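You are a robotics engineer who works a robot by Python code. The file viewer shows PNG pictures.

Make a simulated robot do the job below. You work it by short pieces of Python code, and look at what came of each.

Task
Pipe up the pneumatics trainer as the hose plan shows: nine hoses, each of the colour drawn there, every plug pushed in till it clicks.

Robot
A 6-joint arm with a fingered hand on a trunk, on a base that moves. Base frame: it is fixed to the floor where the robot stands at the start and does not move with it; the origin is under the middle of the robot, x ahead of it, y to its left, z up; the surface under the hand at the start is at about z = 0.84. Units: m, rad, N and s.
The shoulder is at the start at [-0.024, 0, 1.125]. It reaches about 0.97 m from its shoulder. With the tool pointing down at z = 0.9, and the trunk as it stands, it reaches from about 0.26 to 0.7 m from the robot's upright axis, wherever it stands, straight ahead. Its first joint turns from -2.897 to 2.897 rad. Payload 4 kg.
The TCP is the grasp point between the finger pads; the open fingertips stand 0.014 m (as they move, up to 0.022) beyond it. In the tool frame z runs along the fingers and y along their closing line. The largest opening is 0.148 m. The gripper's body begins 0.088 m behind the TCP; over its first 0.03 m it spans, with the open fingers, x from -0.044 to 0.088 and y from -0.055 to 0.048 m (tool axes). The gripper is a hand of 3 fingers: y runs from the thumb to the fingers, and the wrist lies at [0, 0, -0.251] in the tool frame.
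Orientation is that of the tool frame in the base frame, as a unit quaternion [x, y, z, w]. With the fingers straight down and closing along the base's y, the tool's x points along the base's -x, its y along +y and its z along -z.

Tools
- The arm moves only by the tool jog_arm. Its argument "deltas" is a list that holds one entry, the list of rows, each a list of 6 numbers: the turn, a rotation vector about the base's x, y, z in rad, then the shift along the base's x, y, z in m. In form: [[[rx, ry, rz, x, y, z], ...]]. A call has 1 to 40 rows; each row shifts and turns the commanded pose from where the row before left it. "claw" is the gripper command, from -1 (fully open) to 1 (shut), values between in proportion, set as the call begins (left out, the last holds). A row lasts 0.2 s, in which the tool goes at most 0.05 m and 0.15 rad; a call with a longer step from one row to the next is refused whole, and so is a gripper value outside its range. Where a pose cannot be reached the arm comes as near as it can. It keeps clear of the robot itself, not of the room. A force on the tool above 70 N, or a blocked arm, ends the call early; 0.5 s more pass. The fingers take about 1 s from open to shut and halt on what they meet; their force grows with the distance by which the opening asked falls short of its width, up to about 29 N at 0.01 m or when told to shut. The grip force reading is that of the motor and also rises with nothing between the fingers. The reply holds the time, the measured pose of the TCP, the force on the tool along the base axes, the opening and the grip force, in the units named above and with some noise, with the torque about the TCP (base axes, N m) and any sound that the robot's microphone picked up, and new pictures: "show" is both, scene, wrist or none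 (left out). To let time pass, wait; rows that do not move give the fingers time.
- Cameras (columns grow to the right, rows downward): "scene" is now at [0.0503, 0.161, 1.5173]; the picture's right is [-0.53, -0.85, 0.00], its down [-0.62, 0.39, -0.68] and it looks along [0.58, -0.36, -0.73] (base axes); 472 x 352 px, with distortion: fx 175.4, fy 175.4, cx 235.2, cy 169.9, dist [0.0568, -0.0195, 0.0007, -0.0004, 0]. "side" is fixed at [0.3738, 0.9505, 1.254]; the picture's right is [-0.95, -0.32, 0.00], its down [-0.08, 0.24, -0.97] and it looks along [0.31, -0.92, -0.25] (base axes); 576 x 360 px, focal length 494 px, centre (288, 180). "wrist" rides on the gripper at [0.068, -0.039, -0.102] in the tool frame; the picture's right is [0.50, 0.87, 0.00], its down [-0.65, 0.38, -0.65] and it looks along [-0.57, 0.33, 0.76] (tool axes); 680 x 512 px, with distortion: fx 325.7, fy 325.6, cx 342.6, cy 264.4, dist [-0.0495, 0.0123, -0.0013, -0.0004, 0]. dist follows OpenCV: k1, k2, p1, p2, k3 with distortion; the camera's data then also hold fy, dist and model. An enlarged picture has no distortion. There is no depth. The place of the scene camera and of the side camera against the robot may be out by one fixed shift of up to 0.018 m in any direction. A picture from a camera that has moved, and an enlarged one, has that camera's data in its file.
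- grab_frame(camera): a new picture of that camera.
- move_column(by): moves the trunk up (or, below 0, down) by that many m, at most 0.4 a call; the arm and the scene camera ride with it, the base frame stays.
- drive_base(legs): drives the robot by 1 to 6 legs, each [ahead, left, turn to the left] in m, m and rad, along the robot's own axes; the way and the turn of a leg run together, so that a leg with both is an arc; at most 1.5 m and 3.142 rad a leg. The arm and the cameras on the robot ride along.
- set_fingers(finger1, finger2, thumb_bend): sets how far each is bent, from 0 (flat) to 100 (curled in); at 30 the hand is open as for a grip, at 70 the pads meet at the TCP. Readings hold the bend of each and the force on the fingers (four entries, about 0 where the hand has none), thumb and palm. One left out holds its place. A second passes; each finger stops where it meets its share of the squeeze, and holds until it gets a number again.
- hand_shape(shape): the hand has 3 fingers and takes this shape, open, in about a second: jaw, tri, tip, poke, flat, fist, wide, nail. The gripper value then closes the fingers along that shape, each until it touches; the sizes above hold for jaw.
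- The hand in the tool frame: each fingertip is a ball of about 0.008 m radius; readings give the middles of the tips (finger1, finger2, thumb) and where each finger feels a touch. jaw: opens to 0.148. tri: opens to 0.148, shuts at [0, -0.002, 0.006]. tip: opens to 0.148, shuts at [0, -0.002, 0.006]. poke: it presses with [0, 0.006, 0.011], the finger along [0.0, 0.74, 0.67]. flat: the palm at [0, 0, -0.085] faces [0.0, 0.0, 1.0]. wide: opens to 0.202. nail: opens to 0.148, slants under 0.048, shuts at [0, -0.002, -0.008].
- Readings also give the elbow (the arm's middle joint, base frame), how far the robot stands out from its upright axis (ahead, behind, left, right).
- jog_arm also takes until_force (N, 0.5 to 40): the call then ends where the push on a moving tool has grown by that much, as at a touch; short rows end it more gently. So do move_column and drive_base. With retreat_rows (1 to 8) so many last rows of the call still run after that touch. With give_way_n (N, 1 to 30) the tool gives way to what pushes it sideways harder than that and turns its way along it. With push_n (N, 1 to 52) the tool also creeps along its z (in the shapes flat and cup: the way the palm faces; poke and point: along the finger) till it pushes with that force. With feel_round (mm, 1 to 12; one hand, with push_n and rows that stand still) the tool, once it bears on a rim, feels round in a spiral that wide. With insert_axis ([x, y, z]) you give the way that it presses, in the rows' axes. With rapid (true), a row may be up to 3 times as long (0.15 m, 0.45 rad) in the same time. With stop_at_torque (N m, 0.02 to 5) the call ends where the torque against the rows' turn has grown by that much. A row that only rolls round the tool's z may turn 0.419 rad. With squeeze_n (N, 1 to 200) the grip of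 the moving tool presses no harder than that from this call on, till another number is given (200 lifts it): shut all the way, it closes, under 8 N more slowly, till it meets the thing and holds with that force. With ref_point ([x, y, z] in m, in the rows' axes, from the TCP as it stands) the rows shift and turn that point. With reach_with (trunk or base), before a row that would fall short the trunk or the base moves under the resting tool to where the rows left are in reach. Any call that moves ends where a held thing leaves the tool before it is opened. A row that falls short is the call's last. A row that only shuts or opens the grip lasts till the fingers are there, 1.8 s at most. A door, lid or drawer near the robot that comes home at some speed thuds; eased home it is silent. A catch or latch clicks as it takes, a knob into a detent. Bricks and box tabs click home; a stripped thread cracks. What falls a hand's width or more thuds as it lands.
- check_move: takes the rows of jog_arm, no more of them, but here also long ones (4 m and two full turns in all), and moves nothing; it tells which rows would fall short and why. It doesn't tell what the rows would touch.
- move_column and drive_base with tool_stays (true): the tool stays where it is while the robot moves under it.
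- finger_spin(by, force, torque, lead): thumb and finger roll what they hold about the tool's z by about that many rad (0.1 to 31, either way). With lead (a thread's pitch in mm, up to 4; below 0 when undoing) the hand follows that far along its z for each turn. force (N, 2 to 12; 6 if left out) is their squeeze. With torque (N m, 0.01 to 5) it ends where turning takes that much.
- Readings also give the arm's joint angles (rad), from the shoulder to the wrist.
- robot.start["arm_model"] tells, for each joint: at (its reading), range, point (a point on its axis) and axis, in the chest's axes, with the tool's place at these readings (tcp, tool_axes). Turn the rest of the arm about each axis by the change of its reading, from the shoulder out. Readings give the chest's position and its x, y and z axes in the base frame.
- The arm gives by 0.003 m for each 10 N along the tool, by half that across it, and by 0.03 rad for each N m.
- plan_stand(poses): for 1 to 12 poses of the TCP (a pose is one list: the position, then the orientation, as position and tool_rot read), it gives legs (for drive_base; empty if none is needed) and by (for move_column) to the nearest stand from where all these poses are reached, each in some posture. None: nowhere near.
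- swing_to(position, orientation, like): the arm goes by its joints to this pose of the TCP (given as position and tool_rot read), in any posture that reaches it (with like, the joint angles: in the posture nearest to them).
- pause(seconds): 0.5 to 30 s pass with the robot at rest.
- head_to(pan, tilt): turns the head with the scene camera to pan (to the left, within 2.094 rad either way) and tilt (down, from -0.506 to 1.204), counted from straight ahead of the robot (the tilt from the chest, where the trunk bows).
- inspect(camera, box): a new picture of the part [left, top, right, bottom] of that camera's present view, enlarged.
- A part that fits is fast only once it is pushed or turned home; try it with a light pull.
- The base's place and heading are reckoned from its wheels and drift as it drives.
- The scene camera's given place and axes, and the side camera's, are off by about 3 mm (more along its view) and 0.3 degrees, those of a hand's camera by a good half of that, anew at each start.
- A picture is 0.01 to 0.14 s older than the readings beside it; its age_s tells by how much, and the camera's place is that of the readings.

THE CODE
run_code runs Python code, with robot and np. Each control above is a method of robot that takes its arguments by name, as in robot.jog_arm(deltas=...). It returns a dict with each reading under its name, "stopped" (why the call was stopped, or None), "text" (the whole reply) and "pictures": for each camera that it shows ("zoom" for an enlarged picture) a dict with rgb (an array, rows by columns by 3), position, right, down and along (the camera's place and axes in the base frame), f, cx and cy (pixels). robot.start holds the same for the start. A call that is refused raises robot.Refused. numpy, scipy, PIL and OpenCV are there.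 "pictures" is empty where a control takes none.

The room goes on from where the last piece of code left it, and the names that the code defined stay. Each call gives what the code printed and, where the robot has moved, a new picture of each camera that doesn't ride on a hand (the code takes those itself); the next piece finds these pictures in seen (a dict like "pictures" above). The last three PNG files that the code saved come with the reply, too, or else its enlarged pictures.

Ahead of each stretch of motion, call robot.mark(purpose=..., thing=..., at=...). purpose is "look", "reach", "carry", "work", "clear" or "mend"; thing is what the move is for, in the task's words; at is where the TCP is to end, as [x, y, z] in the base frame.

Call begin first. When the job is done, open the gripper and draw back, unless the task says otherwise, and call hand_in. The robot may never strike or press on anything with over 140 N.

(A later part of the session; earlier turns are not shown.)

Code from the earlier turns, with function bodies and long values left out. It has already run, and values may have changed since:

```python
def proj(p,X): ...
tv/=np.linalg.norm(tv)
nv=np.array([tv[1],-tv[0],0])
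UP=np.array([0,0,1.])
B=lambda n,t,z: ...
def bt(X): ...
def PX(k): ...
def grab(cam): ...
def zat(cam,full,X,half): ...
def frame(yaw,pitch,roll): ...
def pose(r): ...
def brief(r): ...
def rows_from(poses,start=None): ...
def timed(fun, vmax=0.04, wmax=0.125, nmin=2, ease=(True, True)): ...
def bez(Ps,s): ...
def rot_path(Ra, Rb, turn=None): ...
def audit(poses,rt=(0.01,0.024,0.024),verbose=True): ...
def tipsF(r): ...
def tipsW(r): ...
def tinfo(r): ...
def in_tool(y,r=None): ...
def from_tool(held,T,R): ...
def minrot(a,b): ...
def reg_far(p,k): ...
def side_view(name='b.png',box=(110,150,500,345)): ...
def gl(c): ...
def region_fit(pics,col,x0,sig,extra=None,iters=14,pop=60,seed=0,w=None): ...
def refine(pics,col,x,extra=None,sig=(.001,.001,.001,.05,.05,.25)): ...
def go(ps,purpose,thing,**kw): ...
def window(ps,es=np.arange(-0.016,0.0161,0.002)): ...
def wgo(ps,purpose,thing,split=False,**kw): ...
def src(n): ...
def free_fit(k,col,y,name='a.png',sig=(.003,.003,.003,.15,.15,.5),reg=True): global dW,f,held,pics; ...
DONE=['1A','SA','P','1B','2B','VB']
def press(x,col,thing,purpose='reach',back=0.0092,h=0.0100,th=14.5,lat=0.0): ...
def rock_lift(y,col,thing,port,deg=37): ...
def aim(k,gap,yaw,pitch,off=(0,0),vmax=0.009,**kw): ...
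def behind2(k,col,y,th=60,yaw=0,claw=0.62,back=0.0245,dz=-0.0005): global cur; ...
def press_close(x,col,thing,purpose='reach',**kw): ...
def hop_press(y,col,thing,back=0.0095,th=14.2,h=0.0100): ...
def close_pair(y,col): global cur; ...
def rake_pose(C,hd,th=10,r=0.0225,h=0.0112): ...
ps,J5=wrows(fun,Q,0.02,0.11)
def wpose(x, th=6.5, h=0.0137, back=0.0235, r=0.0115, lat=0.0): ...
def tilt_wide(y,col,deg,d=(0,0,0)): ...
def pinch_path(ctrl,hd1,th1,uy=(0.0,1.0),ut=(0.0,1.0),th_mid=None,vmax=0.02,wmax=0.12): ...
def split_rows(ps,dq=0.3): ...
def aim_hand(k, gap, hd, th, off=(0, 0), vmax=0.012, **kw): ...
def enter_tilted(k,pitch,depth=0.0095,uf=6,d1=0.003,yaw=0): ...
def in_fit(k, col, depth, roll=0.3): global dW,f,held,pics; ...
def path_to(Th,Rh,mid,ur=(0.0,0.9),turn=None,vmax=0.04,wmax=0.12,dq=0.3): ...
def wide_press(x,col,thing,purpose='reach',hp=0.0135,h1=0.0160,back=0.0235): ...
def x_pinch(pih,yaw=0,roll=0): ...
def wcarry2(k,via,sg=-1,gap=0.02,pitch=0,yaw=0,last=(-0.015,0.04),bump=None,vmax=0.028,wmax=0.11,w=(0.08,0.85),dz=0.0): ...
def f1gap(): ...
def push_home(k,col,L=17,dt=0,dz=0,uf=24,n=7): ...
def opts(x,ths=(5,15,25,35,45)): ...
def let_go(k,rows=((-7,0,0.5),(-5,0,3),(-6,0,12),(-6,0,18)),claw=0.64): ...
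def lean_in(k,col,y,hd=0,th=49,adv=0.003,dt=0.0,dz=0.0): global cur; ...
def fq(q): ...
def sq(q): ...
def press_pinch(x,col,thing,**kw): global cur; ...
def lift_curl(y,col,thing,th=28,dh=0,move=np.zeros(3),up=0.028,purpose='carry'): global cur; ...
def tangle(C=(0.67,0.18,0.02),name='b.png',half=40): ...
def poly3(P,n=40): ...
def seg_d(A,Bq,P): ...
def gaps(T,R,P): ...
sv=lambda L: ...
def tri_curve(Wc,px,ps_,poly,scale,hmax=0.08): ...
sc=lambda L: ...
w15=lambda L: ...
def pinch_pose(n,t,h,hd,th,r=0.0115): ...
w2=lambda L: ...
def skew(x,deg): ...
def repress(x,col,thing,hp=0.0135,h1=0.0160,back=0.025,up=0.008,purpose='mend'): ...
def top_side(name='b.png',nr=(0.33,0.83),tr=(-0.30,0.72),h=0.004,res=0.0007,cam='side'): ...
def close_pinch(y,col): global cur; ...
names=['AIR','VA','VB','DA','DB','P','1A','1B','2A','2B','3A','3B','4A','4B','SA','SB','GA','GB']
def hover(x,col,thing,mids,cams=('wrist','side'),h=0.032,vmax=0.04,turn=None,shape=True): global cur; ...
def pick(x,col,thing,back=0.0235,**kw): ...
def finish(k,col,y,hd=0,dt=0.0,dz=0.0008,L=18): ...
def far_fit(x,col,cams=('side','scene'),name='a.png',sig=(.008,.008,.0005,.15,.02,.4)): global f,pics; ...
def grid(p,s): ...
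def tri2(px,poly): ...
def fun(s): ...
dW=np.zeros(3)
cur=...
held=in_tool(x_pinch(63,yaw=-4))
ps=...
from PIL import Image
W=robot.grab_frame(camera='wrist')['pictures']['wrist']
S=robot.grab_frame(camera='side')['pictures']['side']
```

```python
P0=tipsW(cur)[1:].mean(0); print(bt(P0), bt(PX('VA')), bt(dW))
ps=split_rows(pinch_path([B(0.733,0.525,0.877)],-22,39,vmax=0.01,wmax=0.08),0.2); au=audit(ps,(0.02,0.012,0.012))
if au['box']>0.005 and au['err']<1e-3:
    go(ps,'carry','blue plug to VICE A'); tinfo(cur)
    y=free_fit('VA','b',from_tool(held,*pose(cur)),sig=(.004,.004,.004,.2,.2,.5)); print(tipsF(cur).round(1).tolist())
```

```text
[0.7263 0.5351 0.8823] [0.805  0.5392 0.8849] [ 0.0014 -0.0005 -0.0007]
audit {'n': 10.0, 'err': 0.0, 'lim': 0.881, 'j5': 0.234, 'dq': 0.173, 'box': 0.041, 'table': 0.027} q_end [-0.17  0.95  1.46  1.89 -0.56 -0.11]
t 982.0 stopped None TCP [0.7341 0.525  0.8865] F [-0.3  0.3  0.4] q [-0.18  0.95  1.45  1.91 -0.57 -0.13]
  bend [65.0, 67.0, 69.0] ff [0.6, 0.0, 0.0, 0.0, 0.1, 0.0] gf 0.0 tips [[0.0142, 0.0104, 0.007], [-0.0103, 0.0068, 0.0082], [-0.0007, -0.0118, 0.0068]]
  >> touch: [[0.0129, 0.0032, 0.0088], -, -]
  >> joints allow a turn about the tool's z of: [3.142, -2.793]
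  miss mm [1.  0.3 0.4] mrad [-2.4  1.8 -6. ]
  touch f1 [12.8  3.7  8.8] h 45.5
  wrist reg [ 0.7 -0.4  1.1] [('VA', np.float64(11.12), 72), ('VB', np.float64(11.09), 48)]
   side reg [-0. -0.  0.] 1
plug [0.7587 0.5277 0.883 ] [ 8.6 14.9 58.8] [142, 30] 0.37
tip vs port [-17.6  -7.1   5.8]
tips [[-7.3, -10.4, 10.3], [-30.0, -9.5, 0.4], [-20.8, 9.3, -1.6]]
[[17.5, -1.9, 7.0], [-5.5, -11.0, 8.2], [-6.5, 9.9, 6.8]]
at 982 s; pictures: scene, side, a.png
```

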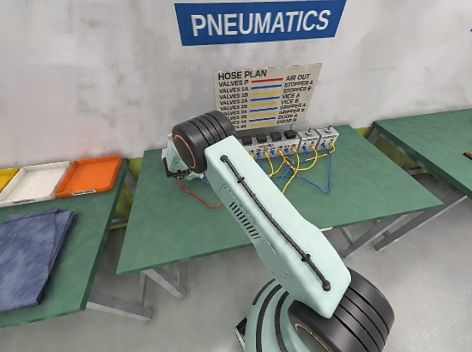

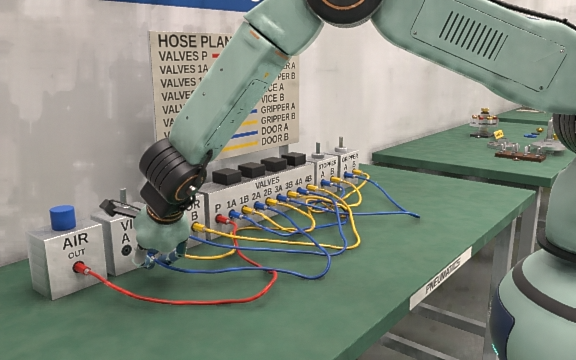

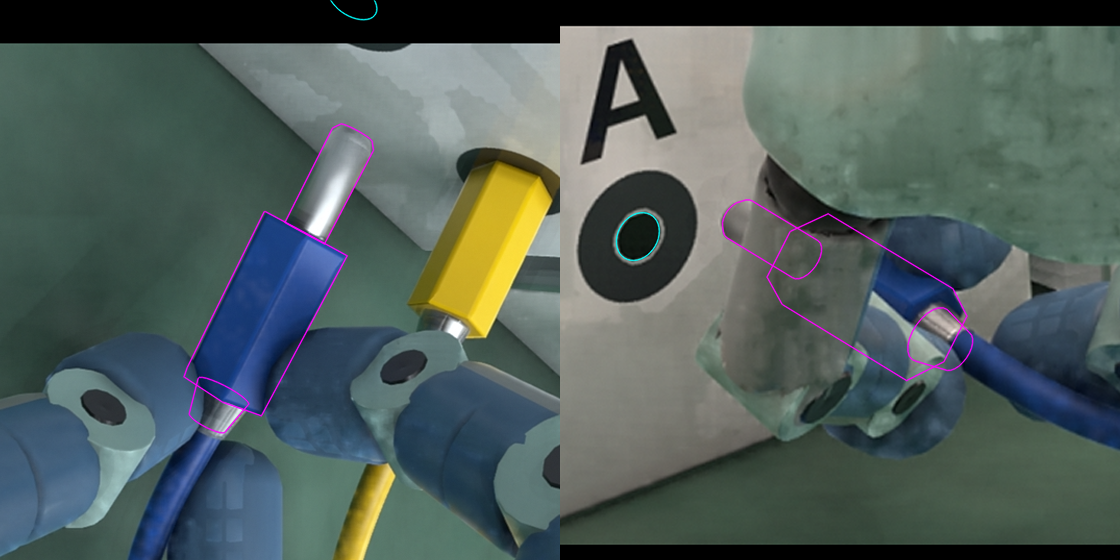

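```python
k='VA'
a=frame(np.radians(7),np.radians(13),0)[:,0]; Ta,Ra=pose(cur); tipT=held[0]+0.030*held[1][:,0]; Ca=Ta+Ra@tipT
Rb=minrot(Ra@held[1][:,0],a)@Ra; rp=rot_path(Ra,Rb); Xt=PX(k)-dW-0.006*nv-0.0003*tv-0.0008*UP
def fun(s): d=Xt-Ca; dn=(d@nv)*nv; return Ca+dn*s*s+(d-dn)*s-rp(s)@tipT,rp(s)
ps=timed(fun,vmax=0.007,wmax=0.08,nmin=2); audit(ps,(0.02,0.012,0.012))
go(ps,'carry','blue plug to VICE A'); tinfo(cur)
y=free_fit('VA','b',from_tool(held,*pose(cur))); print(tipsF(cur).round(1).tolist())
W=robot.grab_frame(camera='wrist')['pictures']['wrist']; Image.fromarray(W['rgb']).save('w.png')
```

```text
audit {'n': 4.0, 'err': 0.0, 'lim': 0.8, 'j5': 0.582, 'dq': 0.065, 'box': 0.028, 'table': 0.02} q_end [-0.18  1.    1.34  2.06 -0.61 -0.27]
t 983.0 stopped None TCP [0.7447 0.5329 0.881 ] F [-0.3 -0.2 -0.4] q [-0.18  1.    1.35  2.05 -0.6  -0.26]
  bend [65.0, 67.0, 69.0] ff [0.5, 0.0, 0.0, 0.1, 0.2, 0.0] gf 0.5 tips [[0.0142, 0.0104, 0.007], [-0.0103, 0.0068, 0.0082], [-0.0007, -0.0118, 0.0068]]
  >> touch: [[0.0124, 0.004, 0.0083], -, -]
  >> joints allow a turn about the tool's z of: [3.142, -2.618]
  miss mm [-0.6 -0.3  1.5] mrad [ 1.1 -4.4  6.1]
  touch f1 [12.7  2.7  8.3] h 43.2
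  wrist reg [ 0.1  0.  -1. ] [('VA', np.float64(11.05), 72), ('VB', np.float64(11.0), 49)]
   side reg [-0.1 -0.1  0. ] 1
plug [0.769  0.5352 0.8777] [ 6.7 11.9 58.5] [138, 28] 0.33
tip vs port [-6.8 -0.5 -1. ]
tips [[-7.3, -10.5, 10.2], [-29.8, -9.7, -0.2], [-20.9, 9.2, -1.8]]
[[17.5, -1.9, 7.0], [-5.5, -11.0, 8.2], [-6.5, 9.9, 6.8]]
at 983 s; pictures: scene, side, a.png, w.png
```

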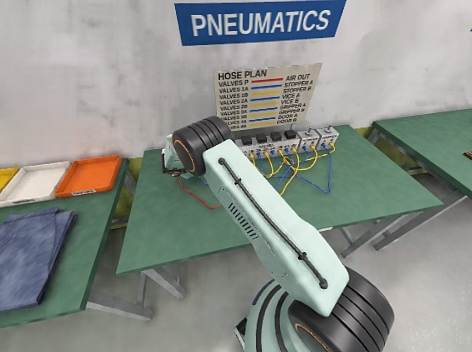

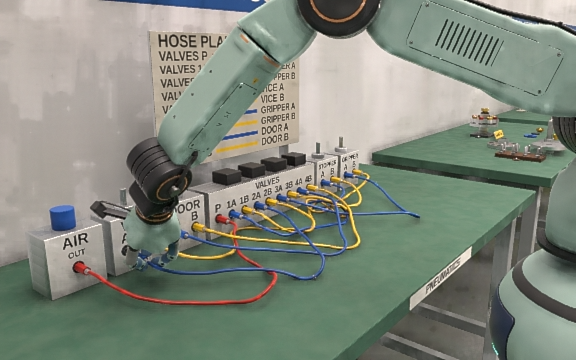

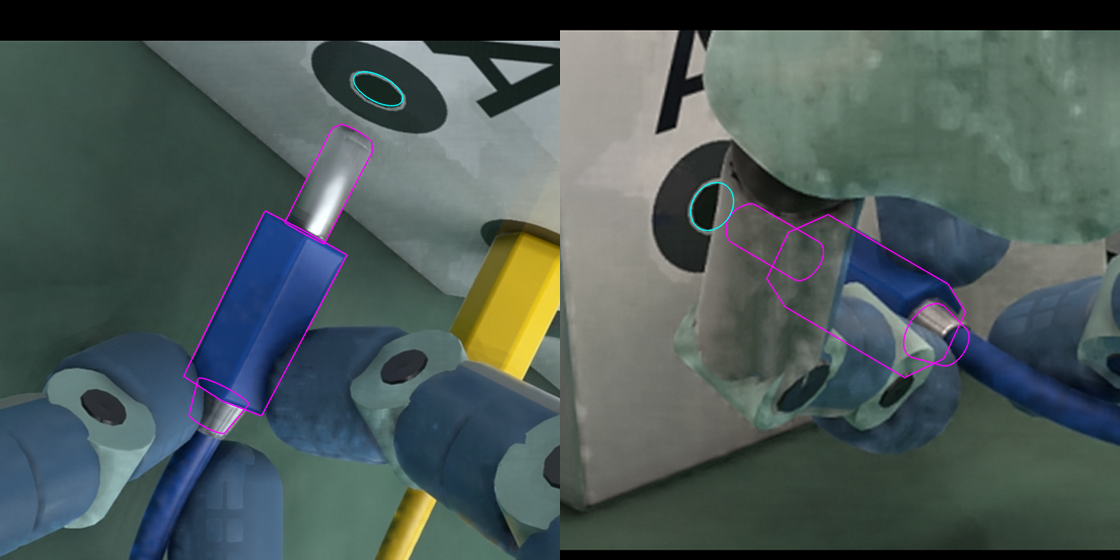

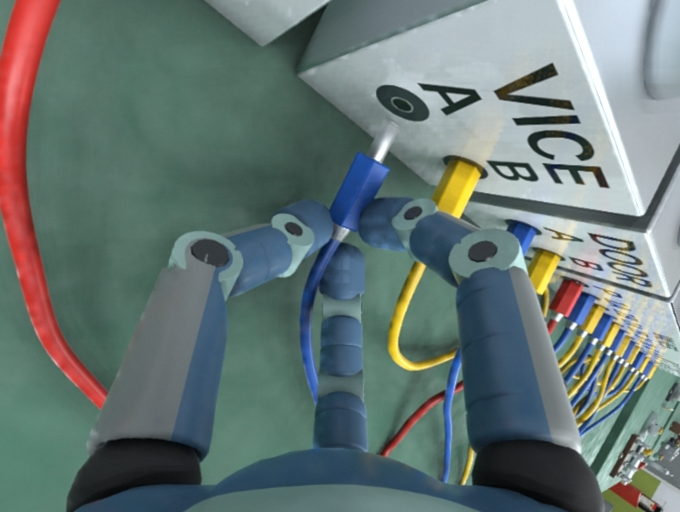

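```python
enter_tilted('VA',11,depth=0.008,uf=6,d1=0.003,yaw=5)
y=in_fit('VA','b',0.006,roll=y[5]%1.047)
```

```text
audit {'n': 8.0, 'err': 0.0, 'lim': 0.68, 'j5': 0.626, 'dq': 0.056, 'box': 0.014, 'table': 0.024} q_end [-0.17  1.02  1.25  2.18 -0.66 -0.4 ]
side [  0.      -4.6485 -10.3673]
t 984.9 stopped None TCP [0.7574 0.5399 0.8943] F [-5.5 -0.3  0.5] q [-0.18  1.02  1.25  2.18 -0.67 -0.4 ]
  bend [65.0, 68.0, 70.0] ff [2.0, 0.0, 0.0, 0.0, 1.9, 0.0] gf 1.6 tips [[0.0133, 0.0102, 0.0061], [-0.0078, 0.0076, 0.0072], [0.0003, -0.0084, 0.0073]]
  >> touch: [[0.0104, 0.0051, 0.0102], -, [0.005, -0.0082, 0.0091]]
  >> joints allow a turn about the tool's z of: [3.316, -2.618]
  miss mm [-2.2  0.5 -0.3] mrad [-2.2  4.3 -5. ]
  touch f1 [11.6  0.8 10.2] h 52.5
  touch th [0.2 9.6 9.1] h 46.6
[[16.6, -2.2, 6.1], [-3.0, -10.5, 7.2], [-3.9, 7.4, 7.3]]
   side reg [0. 0. 0.] 0
plug [0.7812 0.5393 0.8861] [ 0.3 -2.8 56.3] [115, 25] 0.34
depth 6.2 tips in plug [[-8.3, -7.9, 11.7], [-25.7, -9.0, -0.5], [-18.6, 7.4, -1.5]] tilt [ 0.3 -2.8]
at 985 s; pictures: scene, side, a.png
```

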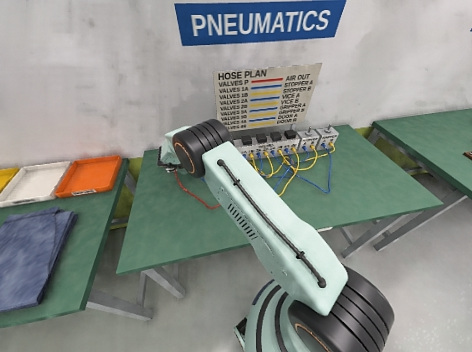

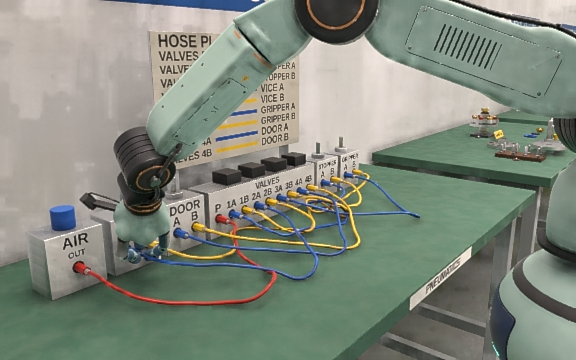

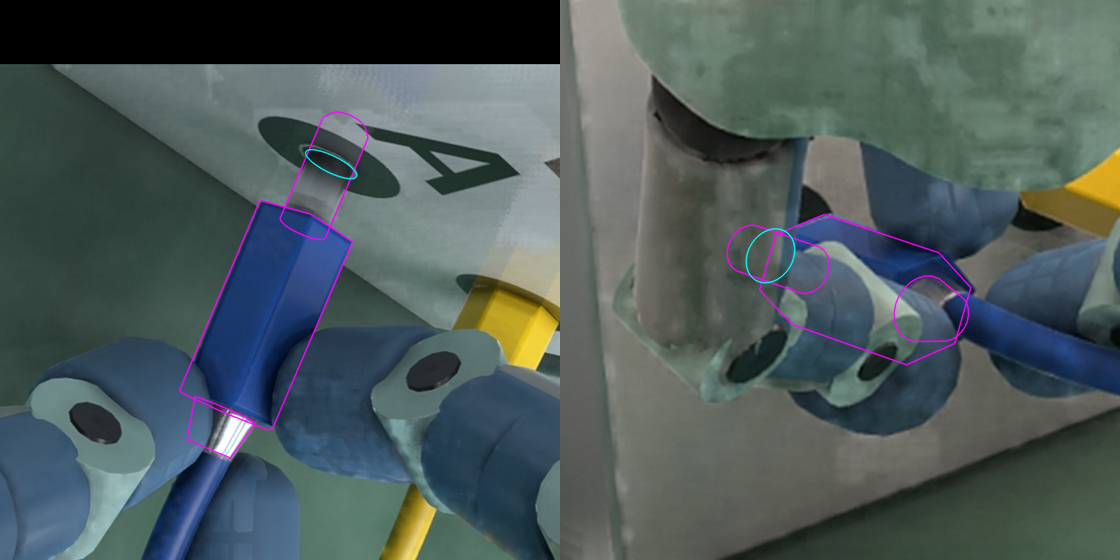

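```python
P0=tipsW(cur)[1:].mean(0); print(bt(P0+dW-PX('VA'))*1e3)
ps=split_rows(pinch_path([P0+0.0035*nv-0.0005*UP+0.0003*tv],-3,48,ut=(0,0.8),uy=(0.1,1.0),wmax=0.07),0.2); au=audit(ps,(0.02,0.012,0.012))
if au['box']>0.005 and au['err']<1e-3:
    go(ps,'work','push the plug into VICE A',until_force=8); tinfo(cur)
    y=in_fit('VA','b',0.008,roll=y[5]%1.047); print(f1gap(),tipsF(cur).round(1).tolist())
```

```text
[-45.8688  -0.8108   0.1762]
audit {'n': 9.0, 'err': 0.0, 'lim': 0.74, 'j5': 0.447, 'dq': 0.162, 'box': 0.015, 'table': 0.034} q_end [-0.13  0.94  1.57  1.11 -0.45  0.35]
t 987.3 stopped None TCP [0.7603 0.5393 0.8924] F [-2.6 -1.1  0.2] q [-0.13  0.94  1.57  1.11 -0.44  0.35]
  bend [66.0, 68.0, 69.0] ff [0.8, 0.1, 0.0, 0.0, 0.0, 0.0] gf 0.5 tips [[0.0146, 0.0084, 0.0061], [-0.0079, 0.007, 0.0071], [-0.0001, -0.0099, 0.0065]]
  >> touch: [[0.0095, 0.007, 0.0101], -, -]
  >> joints allow a turn about the tool's z of: [2.618, -3.316]
  miss mm [ 0.8 -1.1 -0.6] mrad [4.  1.6 1.9]
  touch f1 [11.7 -1.3 10.1] h 56.2
   side reg [-0. -0.  0.] 1
plug [0.7861 0.5375 0.8846] [ 3.4  1.1 57.5] [75, 26] 0.39
depth 11.1 tips in plug [[-8.8, 1.9, 17.1], [-22.6, -6.6, 1.4], [-22.1, 12.0, 0.6]] tilt [3.4 1.1]
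[np.float64(14.9), np.float64(15.8)] [[16.8, 0.0, 6.1], [-3.3, -10.0, 7.1], [-5.0, 8.5, 6.5]]
at 987 s; pictures: scene, side, a.png
```

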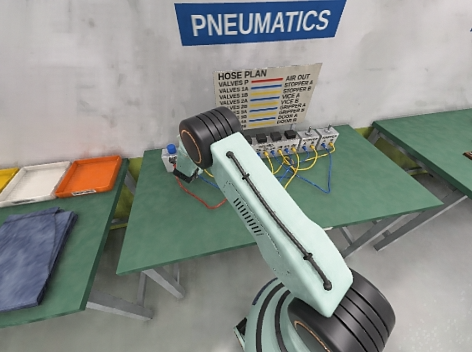

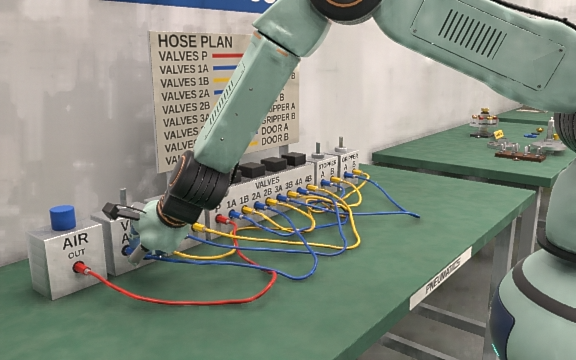

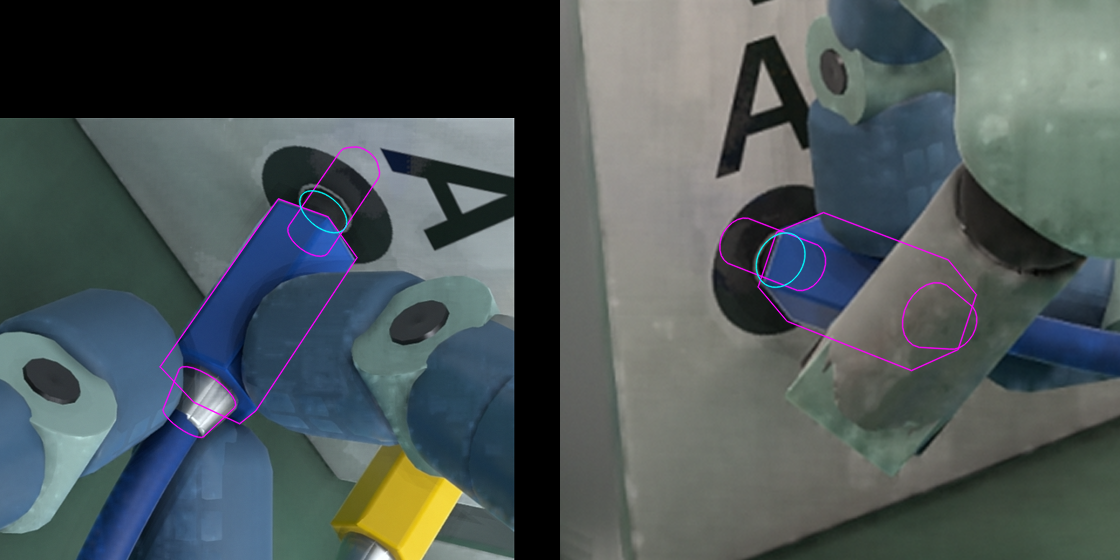

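```python
y=push_home('VA','b',L=16,dt=0,dz=0.3,uf=22,n=8); print(DONE,len(DONE))
```

```text
t 989.5 stopped None TCP [0.7696 0.5394 0.893 ] F [-15.7   0.2  -2.5] q [-0.12  0.96  1.53  1.16 -0.42  0.29]
  bend [66.0, 68.0, 69.0] ff [0.7, 4.2, 0.1, 0.0, 5.9, 0.1] gf 4.8 tips [[0.0133, 0.0085, 0.0058], [-0.009, 0.0049, 0.0069], [-0.0001, -0.0099, 0.0065]]
  >> touch: [[0.0113, 0.0054, 0.0121], [-0.0049, 0.006, 0.0112], [0.0015, -0.0062, 0.0084]]
  >> joints allow a turn about the tool's z of: [2.618, -3.316]
  >> heard: snap
  touch f1 [12.5  1.  12.1] h 54.1
  touch f2 [-1.2 -7.6 11.2] h 44.6
  touch th [-1.8  6.1  8.4] h 46.0
  moved [ 9.4  1.1 -1.7]
[[15.8, -0.7, 5.8], [-5.3, -8.7, 6.9], [-5.0, 8.5, 6.5]] [np.float64(6.4), np.float64(7.1)] SNAP
depth wrist 16.6 side 20.2 tips in plug [[-6.1, -1.2, 12.8], [-20.2, -7.9, -3.6], [-18.6, 9.3, -3.1]] tilt [2.6 4.7]
['1A', 'SA', 'P', '1B', '2B', 'VB', 'SB', '3B', 'GB', '3A', 'GA', 'AIR', '4B', 'DB', 'DA', '4A', '2A', 'VA'] 18
at 990 s; pictures: scene, side, a.png
```

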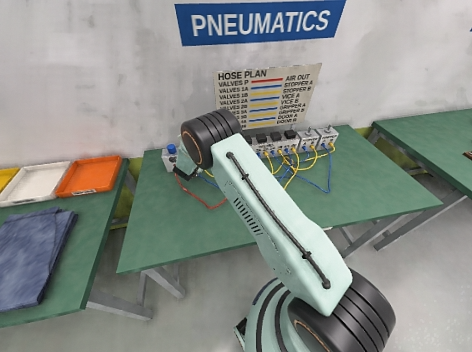

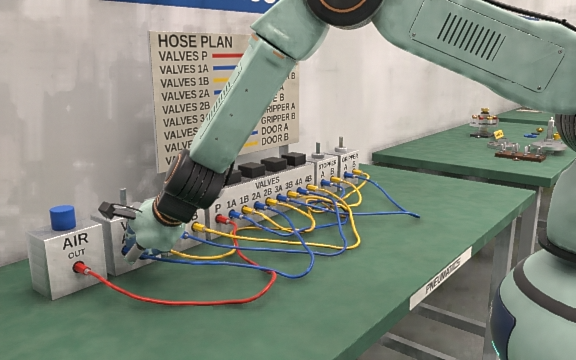

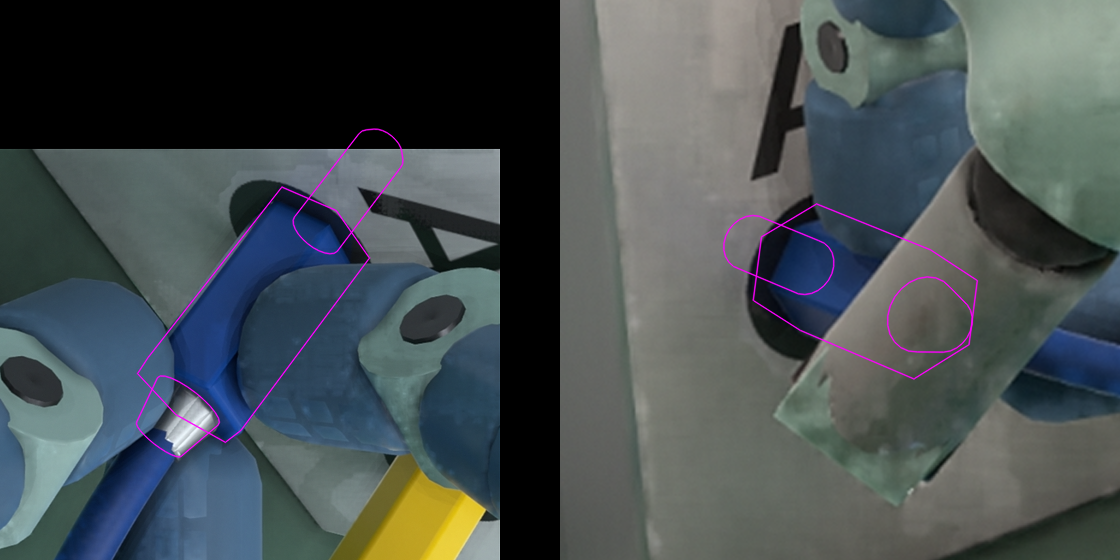

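```python
let_go('VA')
Ta,Ra=pose(cur)
for tgt in ([-0.10,-0.03,0.16],[-0.08,-0.02,0.17],[-0.06,-0.02,0.17]):
    d=tgt[0]*nv+tgt[1]*tv+tgt[2]*UP
    ps=timed(lambda s:(bez([Ta,Ta-0.03*nv+0.08*UP,Ta+d],s),Ra),vmax=0.035,ease=(True,True))
    au=audit(ps,(0.05,0.05,0.05)); print(robot.check_move(deltas=[rows_from(ps)])['text'][:200])
```

```text
t 990.8 stopped None TCP [0.7529 0.5417 0.927 ] F [-0.1 -0.1 -0.3] q [-0.14  0.86  1.63  1.17 -0.44  0.3 ]
  bend [62.0, 62.0, 63.0] ff [0.0, 0.1, 0.1, 0.1, 0.0, 0.0] gf 0.2 tips [[0.0191, 0.011, 0.0062], [-0.0194, 0.011, 0.006], [-0.0001, -0.0217, 0.0069]]
  >> joints allow a turn about the tool's z of: [2.618, -3.316]
  moved [-19.4  -0.7  33.7]
audit {'n': 8.0, 'err': 0.0, 'lim': 0.555, 'j5': 0.438, 'dq': 0.079, 'box': 0.021, 'table': 0.067} q_end [-0.19  0.35  2.01  1.48 -0.44 -0.01]
every row is in reach
fingertips at the last pose, as now bent (base frame): [[0.809, 0.236, 1.099], [0.781, 0.228, 1.074], [0.797, 0.263, 1.074]]
audit {'n': 7.0, 'err': 0.0, 'lim': 0.64, 'j5': 0.433, 'dq': 0.093, 'box': 0.023, 'table': 0.069} q_end [-0.19  0.38  1.93  1.6  -0.44 -0.14]
every row is in reach
fingertips at the last pose, as now bent (base frame): [[0.832, 0.239, 1.109], [0.804, 0.23, 1.084], [0.819, 0.265, 1.084]]
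audit {'n': 7.0, 'err': 0.0, 'lim': 0.703, 'j5': 0.422, 'dq': 0.111, 'box': 0.022, 'table': 0.069} q_end [-0.17  0.42  1.86  1.65 -0.42 -0.21]
every row is in reach
fingertips at the last pose, as now bent (base frame): [[0.85, 0.232, 1.109], [0.822, 0.223, 1.084], [0.838, 0.258, 1.084]]
at 991 s; pictures: scene, side
```

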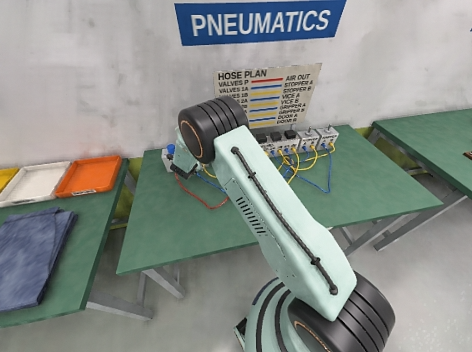

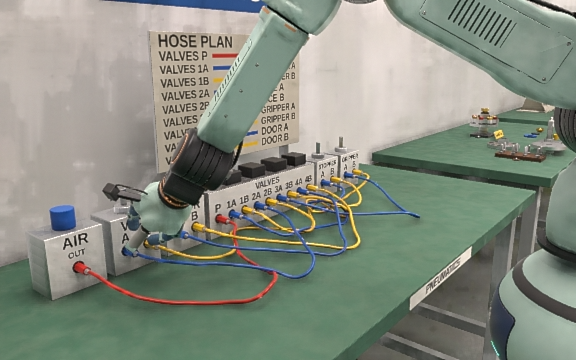

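```python
Ta,Ra=pose(cur); d=-0.13*nv-0.03*tv+0.16*UP
ps=timed(lambda s:(bez([Ta,Ta-0.06*nv+0.07*UP,Ta+d],s),Ra),vmax=0.038,ease=(True,True))
au=audit(ps,(0.05,0.05,0.05))
go(ps,'clear','all hoses plugged in',claw=-1)
side_view('b.png',box=(40,150,500,345))
top_side('c.png')
W=robot.grab_frame(camera='wrist')['pictures']['wrist']; Image.fromarray(W['rgb']).save('w.png')
```

```text
audit {'n': 7.0, 'err': 0.0, 'lim': 0.468, 'j5': 0.447, 'dq': 0.102, 'box': 0.026, 'table': 0.068} q_end [-0.23  0.3   2.1   1.44 -0.47  0.07]
t 992.6 stopped None TCP [0.6218 0.5092 1.0866] F [-0.3 -0.1  0.5] q [-0.23  0.3   2.1   1.43 -0.47  0.08]
  bend [30.0, 30.0, 30.0] ff [0.0, 0.0, 0.0, 0.0, 0.0, 0.0] gf 0.1 tips [[0.071, 0.0409, 0.0063], [-0.0709, 0.0407, 0.0059], [0.0002, -0.0815, 0.006]]
  >> joints allow a turn about the tool's z of: [2.967, -2.967]
  miss mm [ 0.4 -0.9  0.3] mrad [ 1.9 -1.8  1. ]
at 993 s; pictures: scene, side, b.png, c.png, w.png
```

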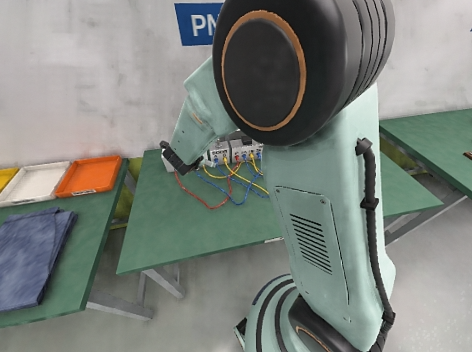

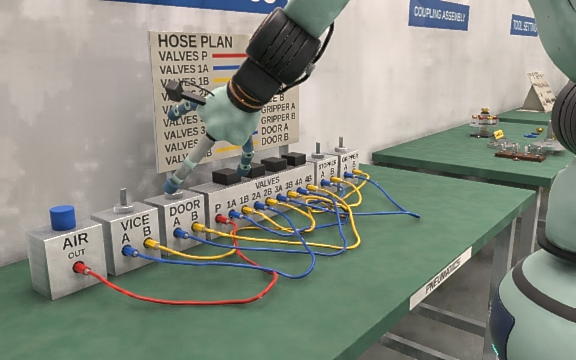

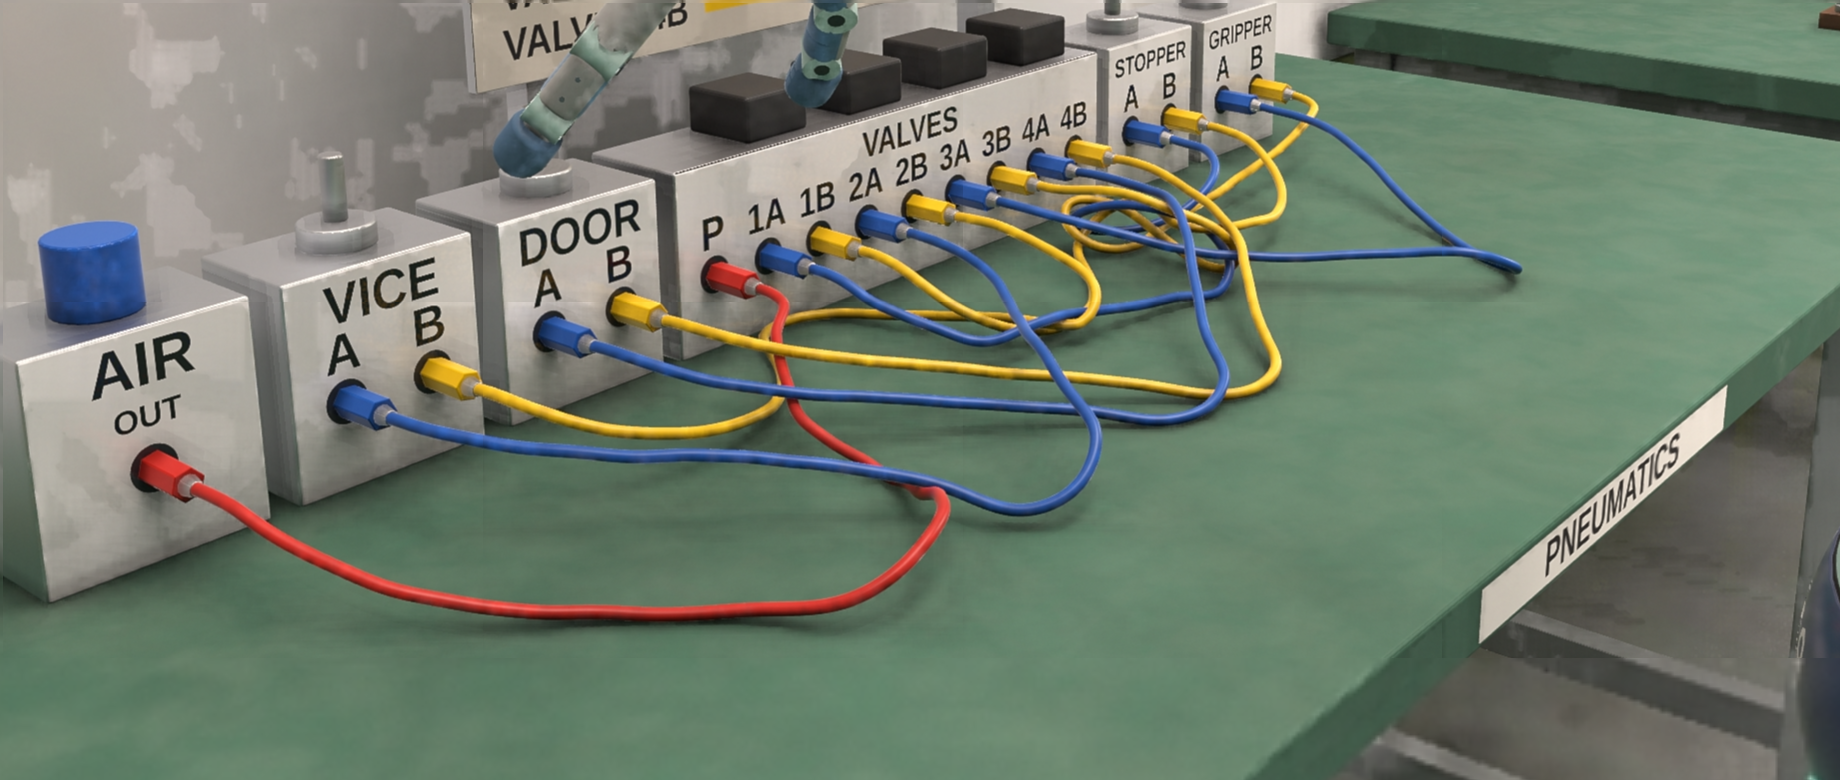

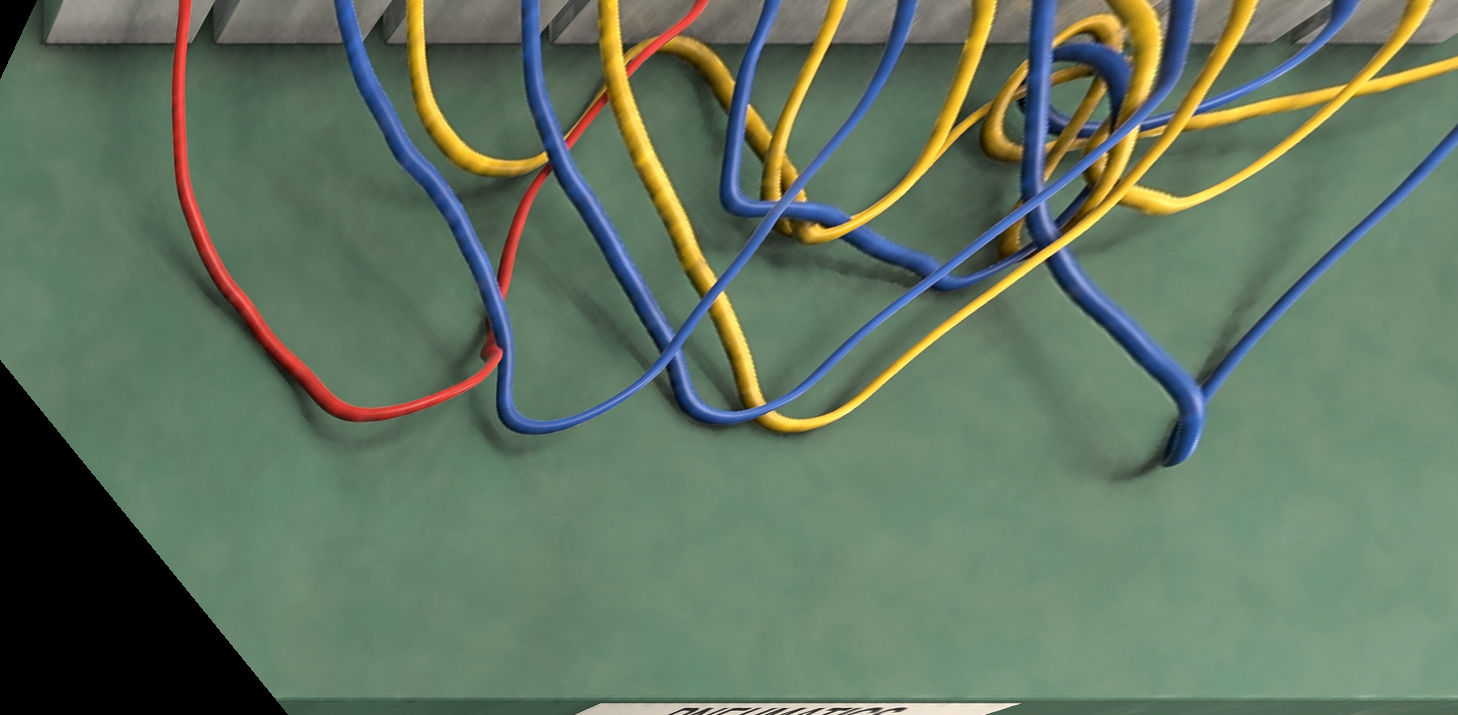

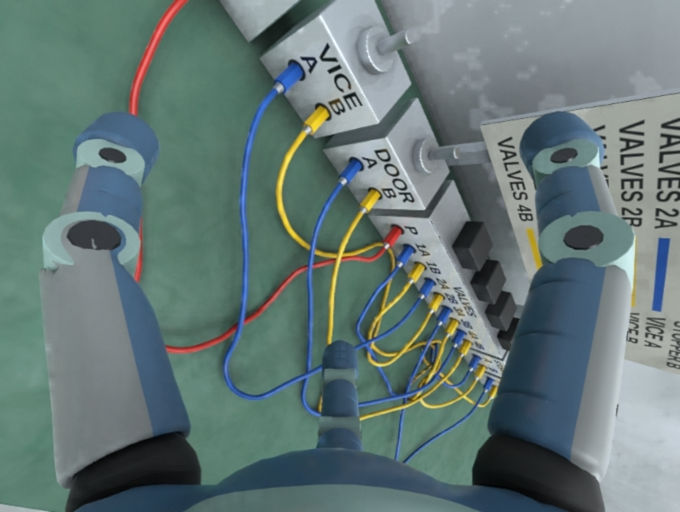

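```python
cols={k_:('r' if k_ in('AIR','P') else 'b' if k_[-1]=='A' else 'y') for k_ in names}
tiles=[]
for k_ in names:
    X=PX(k_); q=zat('side',grab('side'),X-0.015*nv,36); q['position']=q['position']+reg_far(q,k_) if False else q['position']
    def ex(C,F,X=X):
        a=F[:,0]; s=((X-C)@nv)/(a@nv); d=C+s*a-X; return np.r_[d@tv/0.0003,d[2]/0.0003]
    x0=np.r_[X-(0.030-0.015)*nv,0,0,0.3]
    x2,_=region_fit([q],cols[k_],x0,np.array([.003,.001,.001,.03,.03,.4]),extra=ex,iters=8,pop=40); g=refine([q],cols[k_],x2,ex)['x']
    print(k_,cols[k_],'depth',round(((g[:3]+0.03*frame(*g[3:])[:,0]-X)@nv)*1e3,1),np.degrees(g[3:5]).round(1))
    uv=proj(q,np.array([X-0.018*nv]))[0]; r=0.032*q['f']/np.linalg.norm(X-q['position'])
    tiles.append(np.array(Image.fromarray(q['rgb']).transform((280,220),Image.EXTENT,(uv[0]-r,uv[1]-r*220/280,uv[0]+r,uv[1]+r*220/280),Image.BICUBIC)))
Image.fromarray(np.vstack([np.hstack(tiles[i:i+6]) for i in (0,6,12)])).save('a.png')
z=robot.inspect(camera='side',box=[270,168,382,238])['pictures']['zoom']; Image.fromarray(z['rgb']).resize((1440,900),Image.BICUBIC).save('b.png')
z=robot.inspect(camera='wrist',box=[350,270,520,440])['pictures']['zoom']; im=Image.fromarray(z['rgb']); im.resize((im.width*2,im.height*2),Image.BICUBIC).save('c.png')
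```

```text
AIR r depth 16.0 [-0.3 -0.2]
VA b depth 16.0 [ 0.2 -0.8]
VB y depth 15.5 [0.9 0.4]
DA b depth 16.1 [-0.1  0.6]
DB y depth 16.0 [-0.1 -0.3]
P r depth 14.8 [-1.3  0.2]
1A b depth 16.0 [0.4 0.7]
1B y depth 16.0 [-0.7  0.8]
2A b depth 16.1 [0.5 0.7]
2B y depth 15.1 [ 0.9 -0.5]
3A b depth 15.8 [0.5 0.3]
3B y depth 15.8 [ 0.6 -0.4]
4A b depth 16.1 [-0.  -0.3]
4B y depth 15.9 [ 0.4 -0.1]
SA b depth 16.2 [2.1 0.1]
SB y depth 15.8 [0.6 1. ]
GA b depth 16.2 [1.7 0.7]
GB y depth 16.1 [0.2 1.3]
at 993 s; pictures: a.png, b.png, c.png
```

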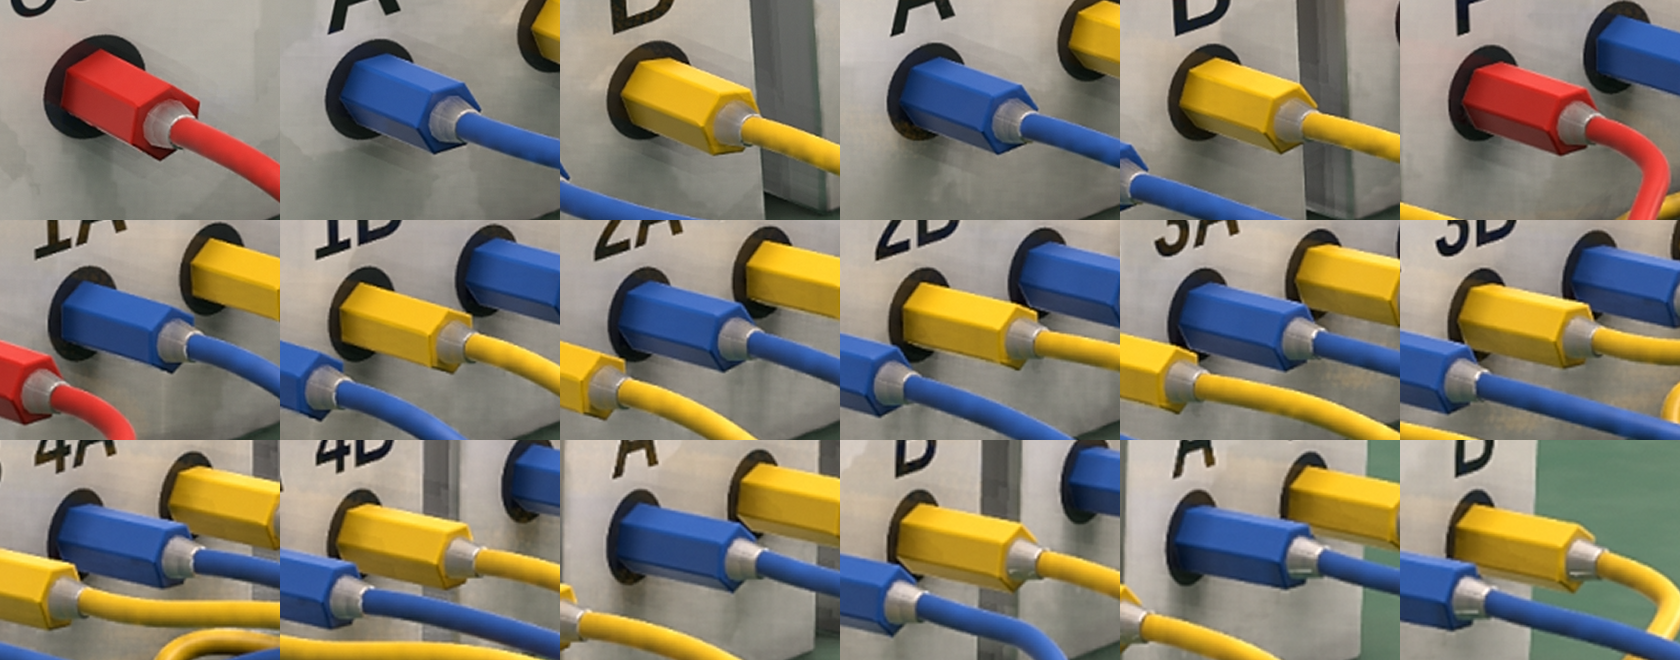

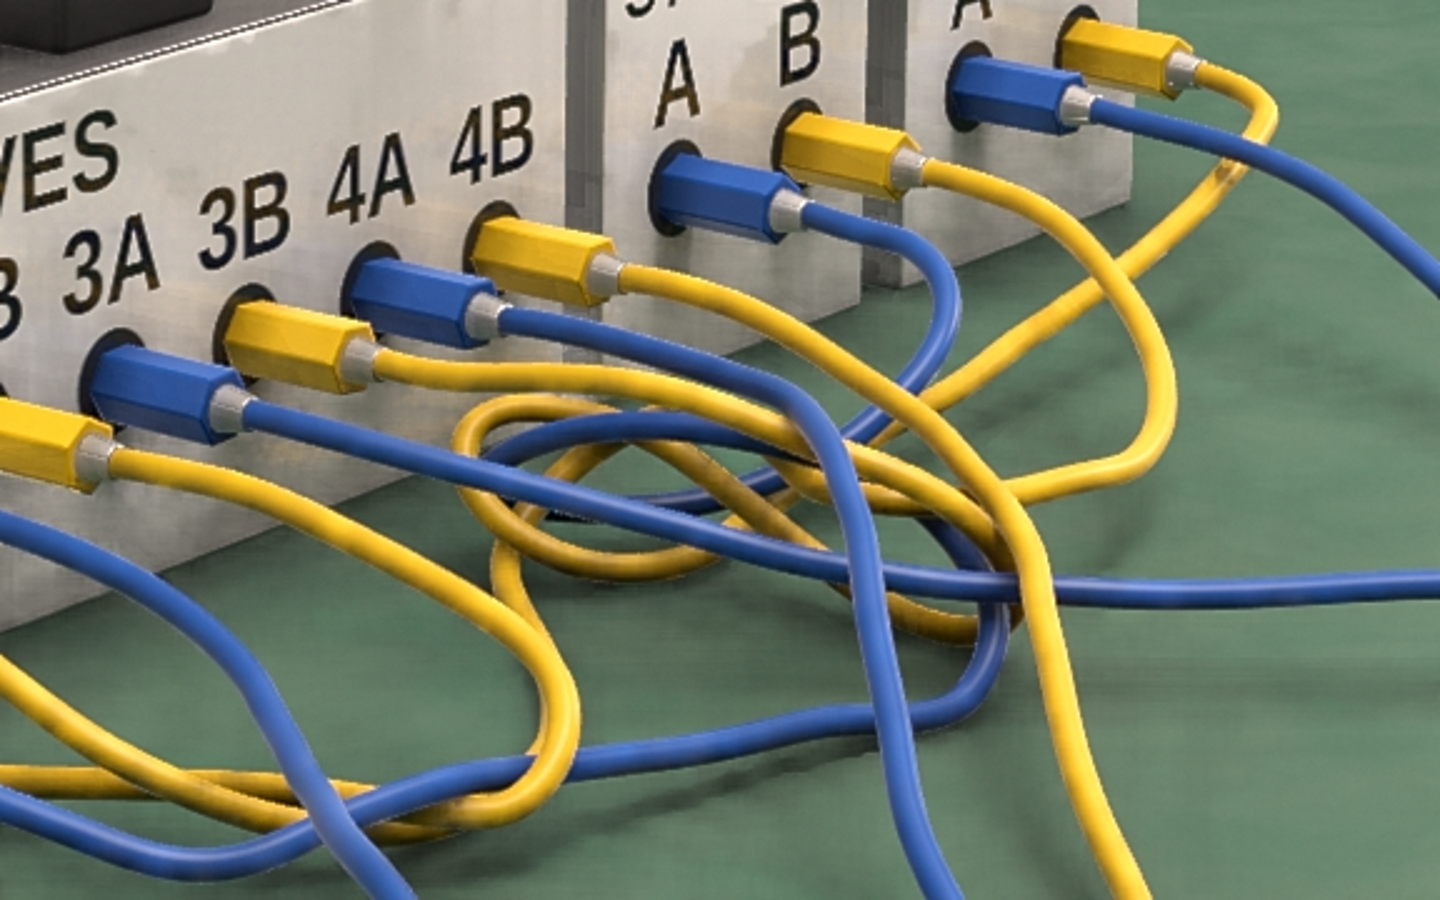

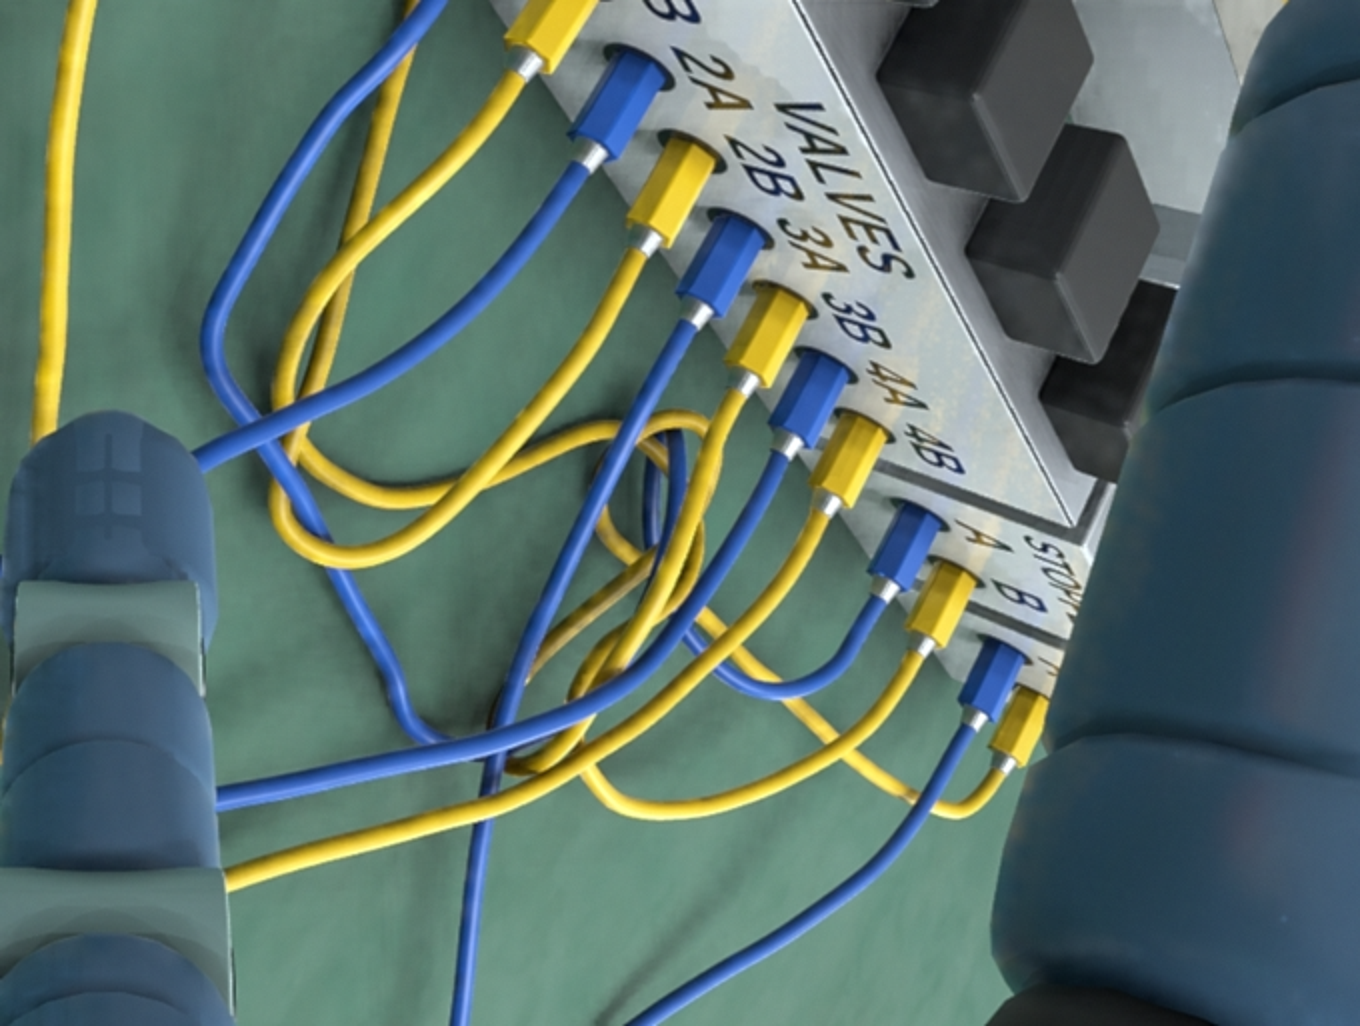

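```python
for k_ in ('P','2B','VB','1A'):
    X=PX(k_); q=zat('side',grab('side'),X-0.015*nv,30)
    def ex(C,F,X=X):
        a=F[:,0]; s=((X-C)@nv)/(a@nv); d=C+s*a-X; return np.r_[d@tv/0.0003,d[2]/0.0003]
    out=[]
    for rl in (0,0.2,0.4,0.6,0.8):
        g=refine([q],cols[k_],np.r_[X-(0.030-0.0155)*nv,0,0,rl],ex); x=g['x']
        out.append((round(float(((x[:3]+0.03*frame(*x[3:])[:,0]-X)@nv)*1e3),1),round(float(np.degrees(x[5])%60)),{kk:(round(float(v),2) if np.isscalar(v) else None) for kk,v in g.items() if np.isscalar(v)}))
    print(k_,out)
z=robot.inspect(camera='wrist',box=[405,328,455,378])['pictures']['zoom']; im=Image.fromarray(z['rgb']); im.resize((1000,1000),Image.BICUBIC).save('a.png')
z=robot.inspect(camera='side',box=[298,192,358,229])['pictures']['zoom']; Image.fromarray(z['rgb']).resize((1440,900),Image.BICUBIC).save('b.png')
z=robot.inspect(camera='side',box=[266,212,326,249])['pictures']['zoom']; Image.fromarray(z['rgb']).resize((1440,900),Image.BICUBIC).save('c.png')
```

```text
P [(14.8, 6, {'rms': 0.36}), (14.9, 10, {'rms': 0.37}), (14.9, 10, {'rms': 0.37}), (14.9, 44, {'rms': 0.42}), (14.9, 44, {'rms': 0.41})]
2B [(15.2, 21, {'rms': 0.31}), (15.2, 21, {'rms': 0.31}), (15.2, 24, {'rms': 0.29}), (15.2, 24, {'rms': 0.29}), (15.2, 24, {'rms': 0.29})]
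VB [(15.5, 13, {'rms': 0.22}), (15.5, 13, {'rms': 0.21}), (15.5, 13, {'rms': 0.22}), (15.5, 14, {'rms': 0.21}), (15.5, 55, {'rms': 0.46})]
1A [(15.8, 29, {'rms': 0.24}), (15.8, 26, {'rms': 0.3}), (15.8, 27, {'rms': 0.33}), (15.8, 26, {'rms': 0.32}), (15.8, 27, {'rms': 0.33})]
at 993 s; pictures: a.png, b.png, c.png
```

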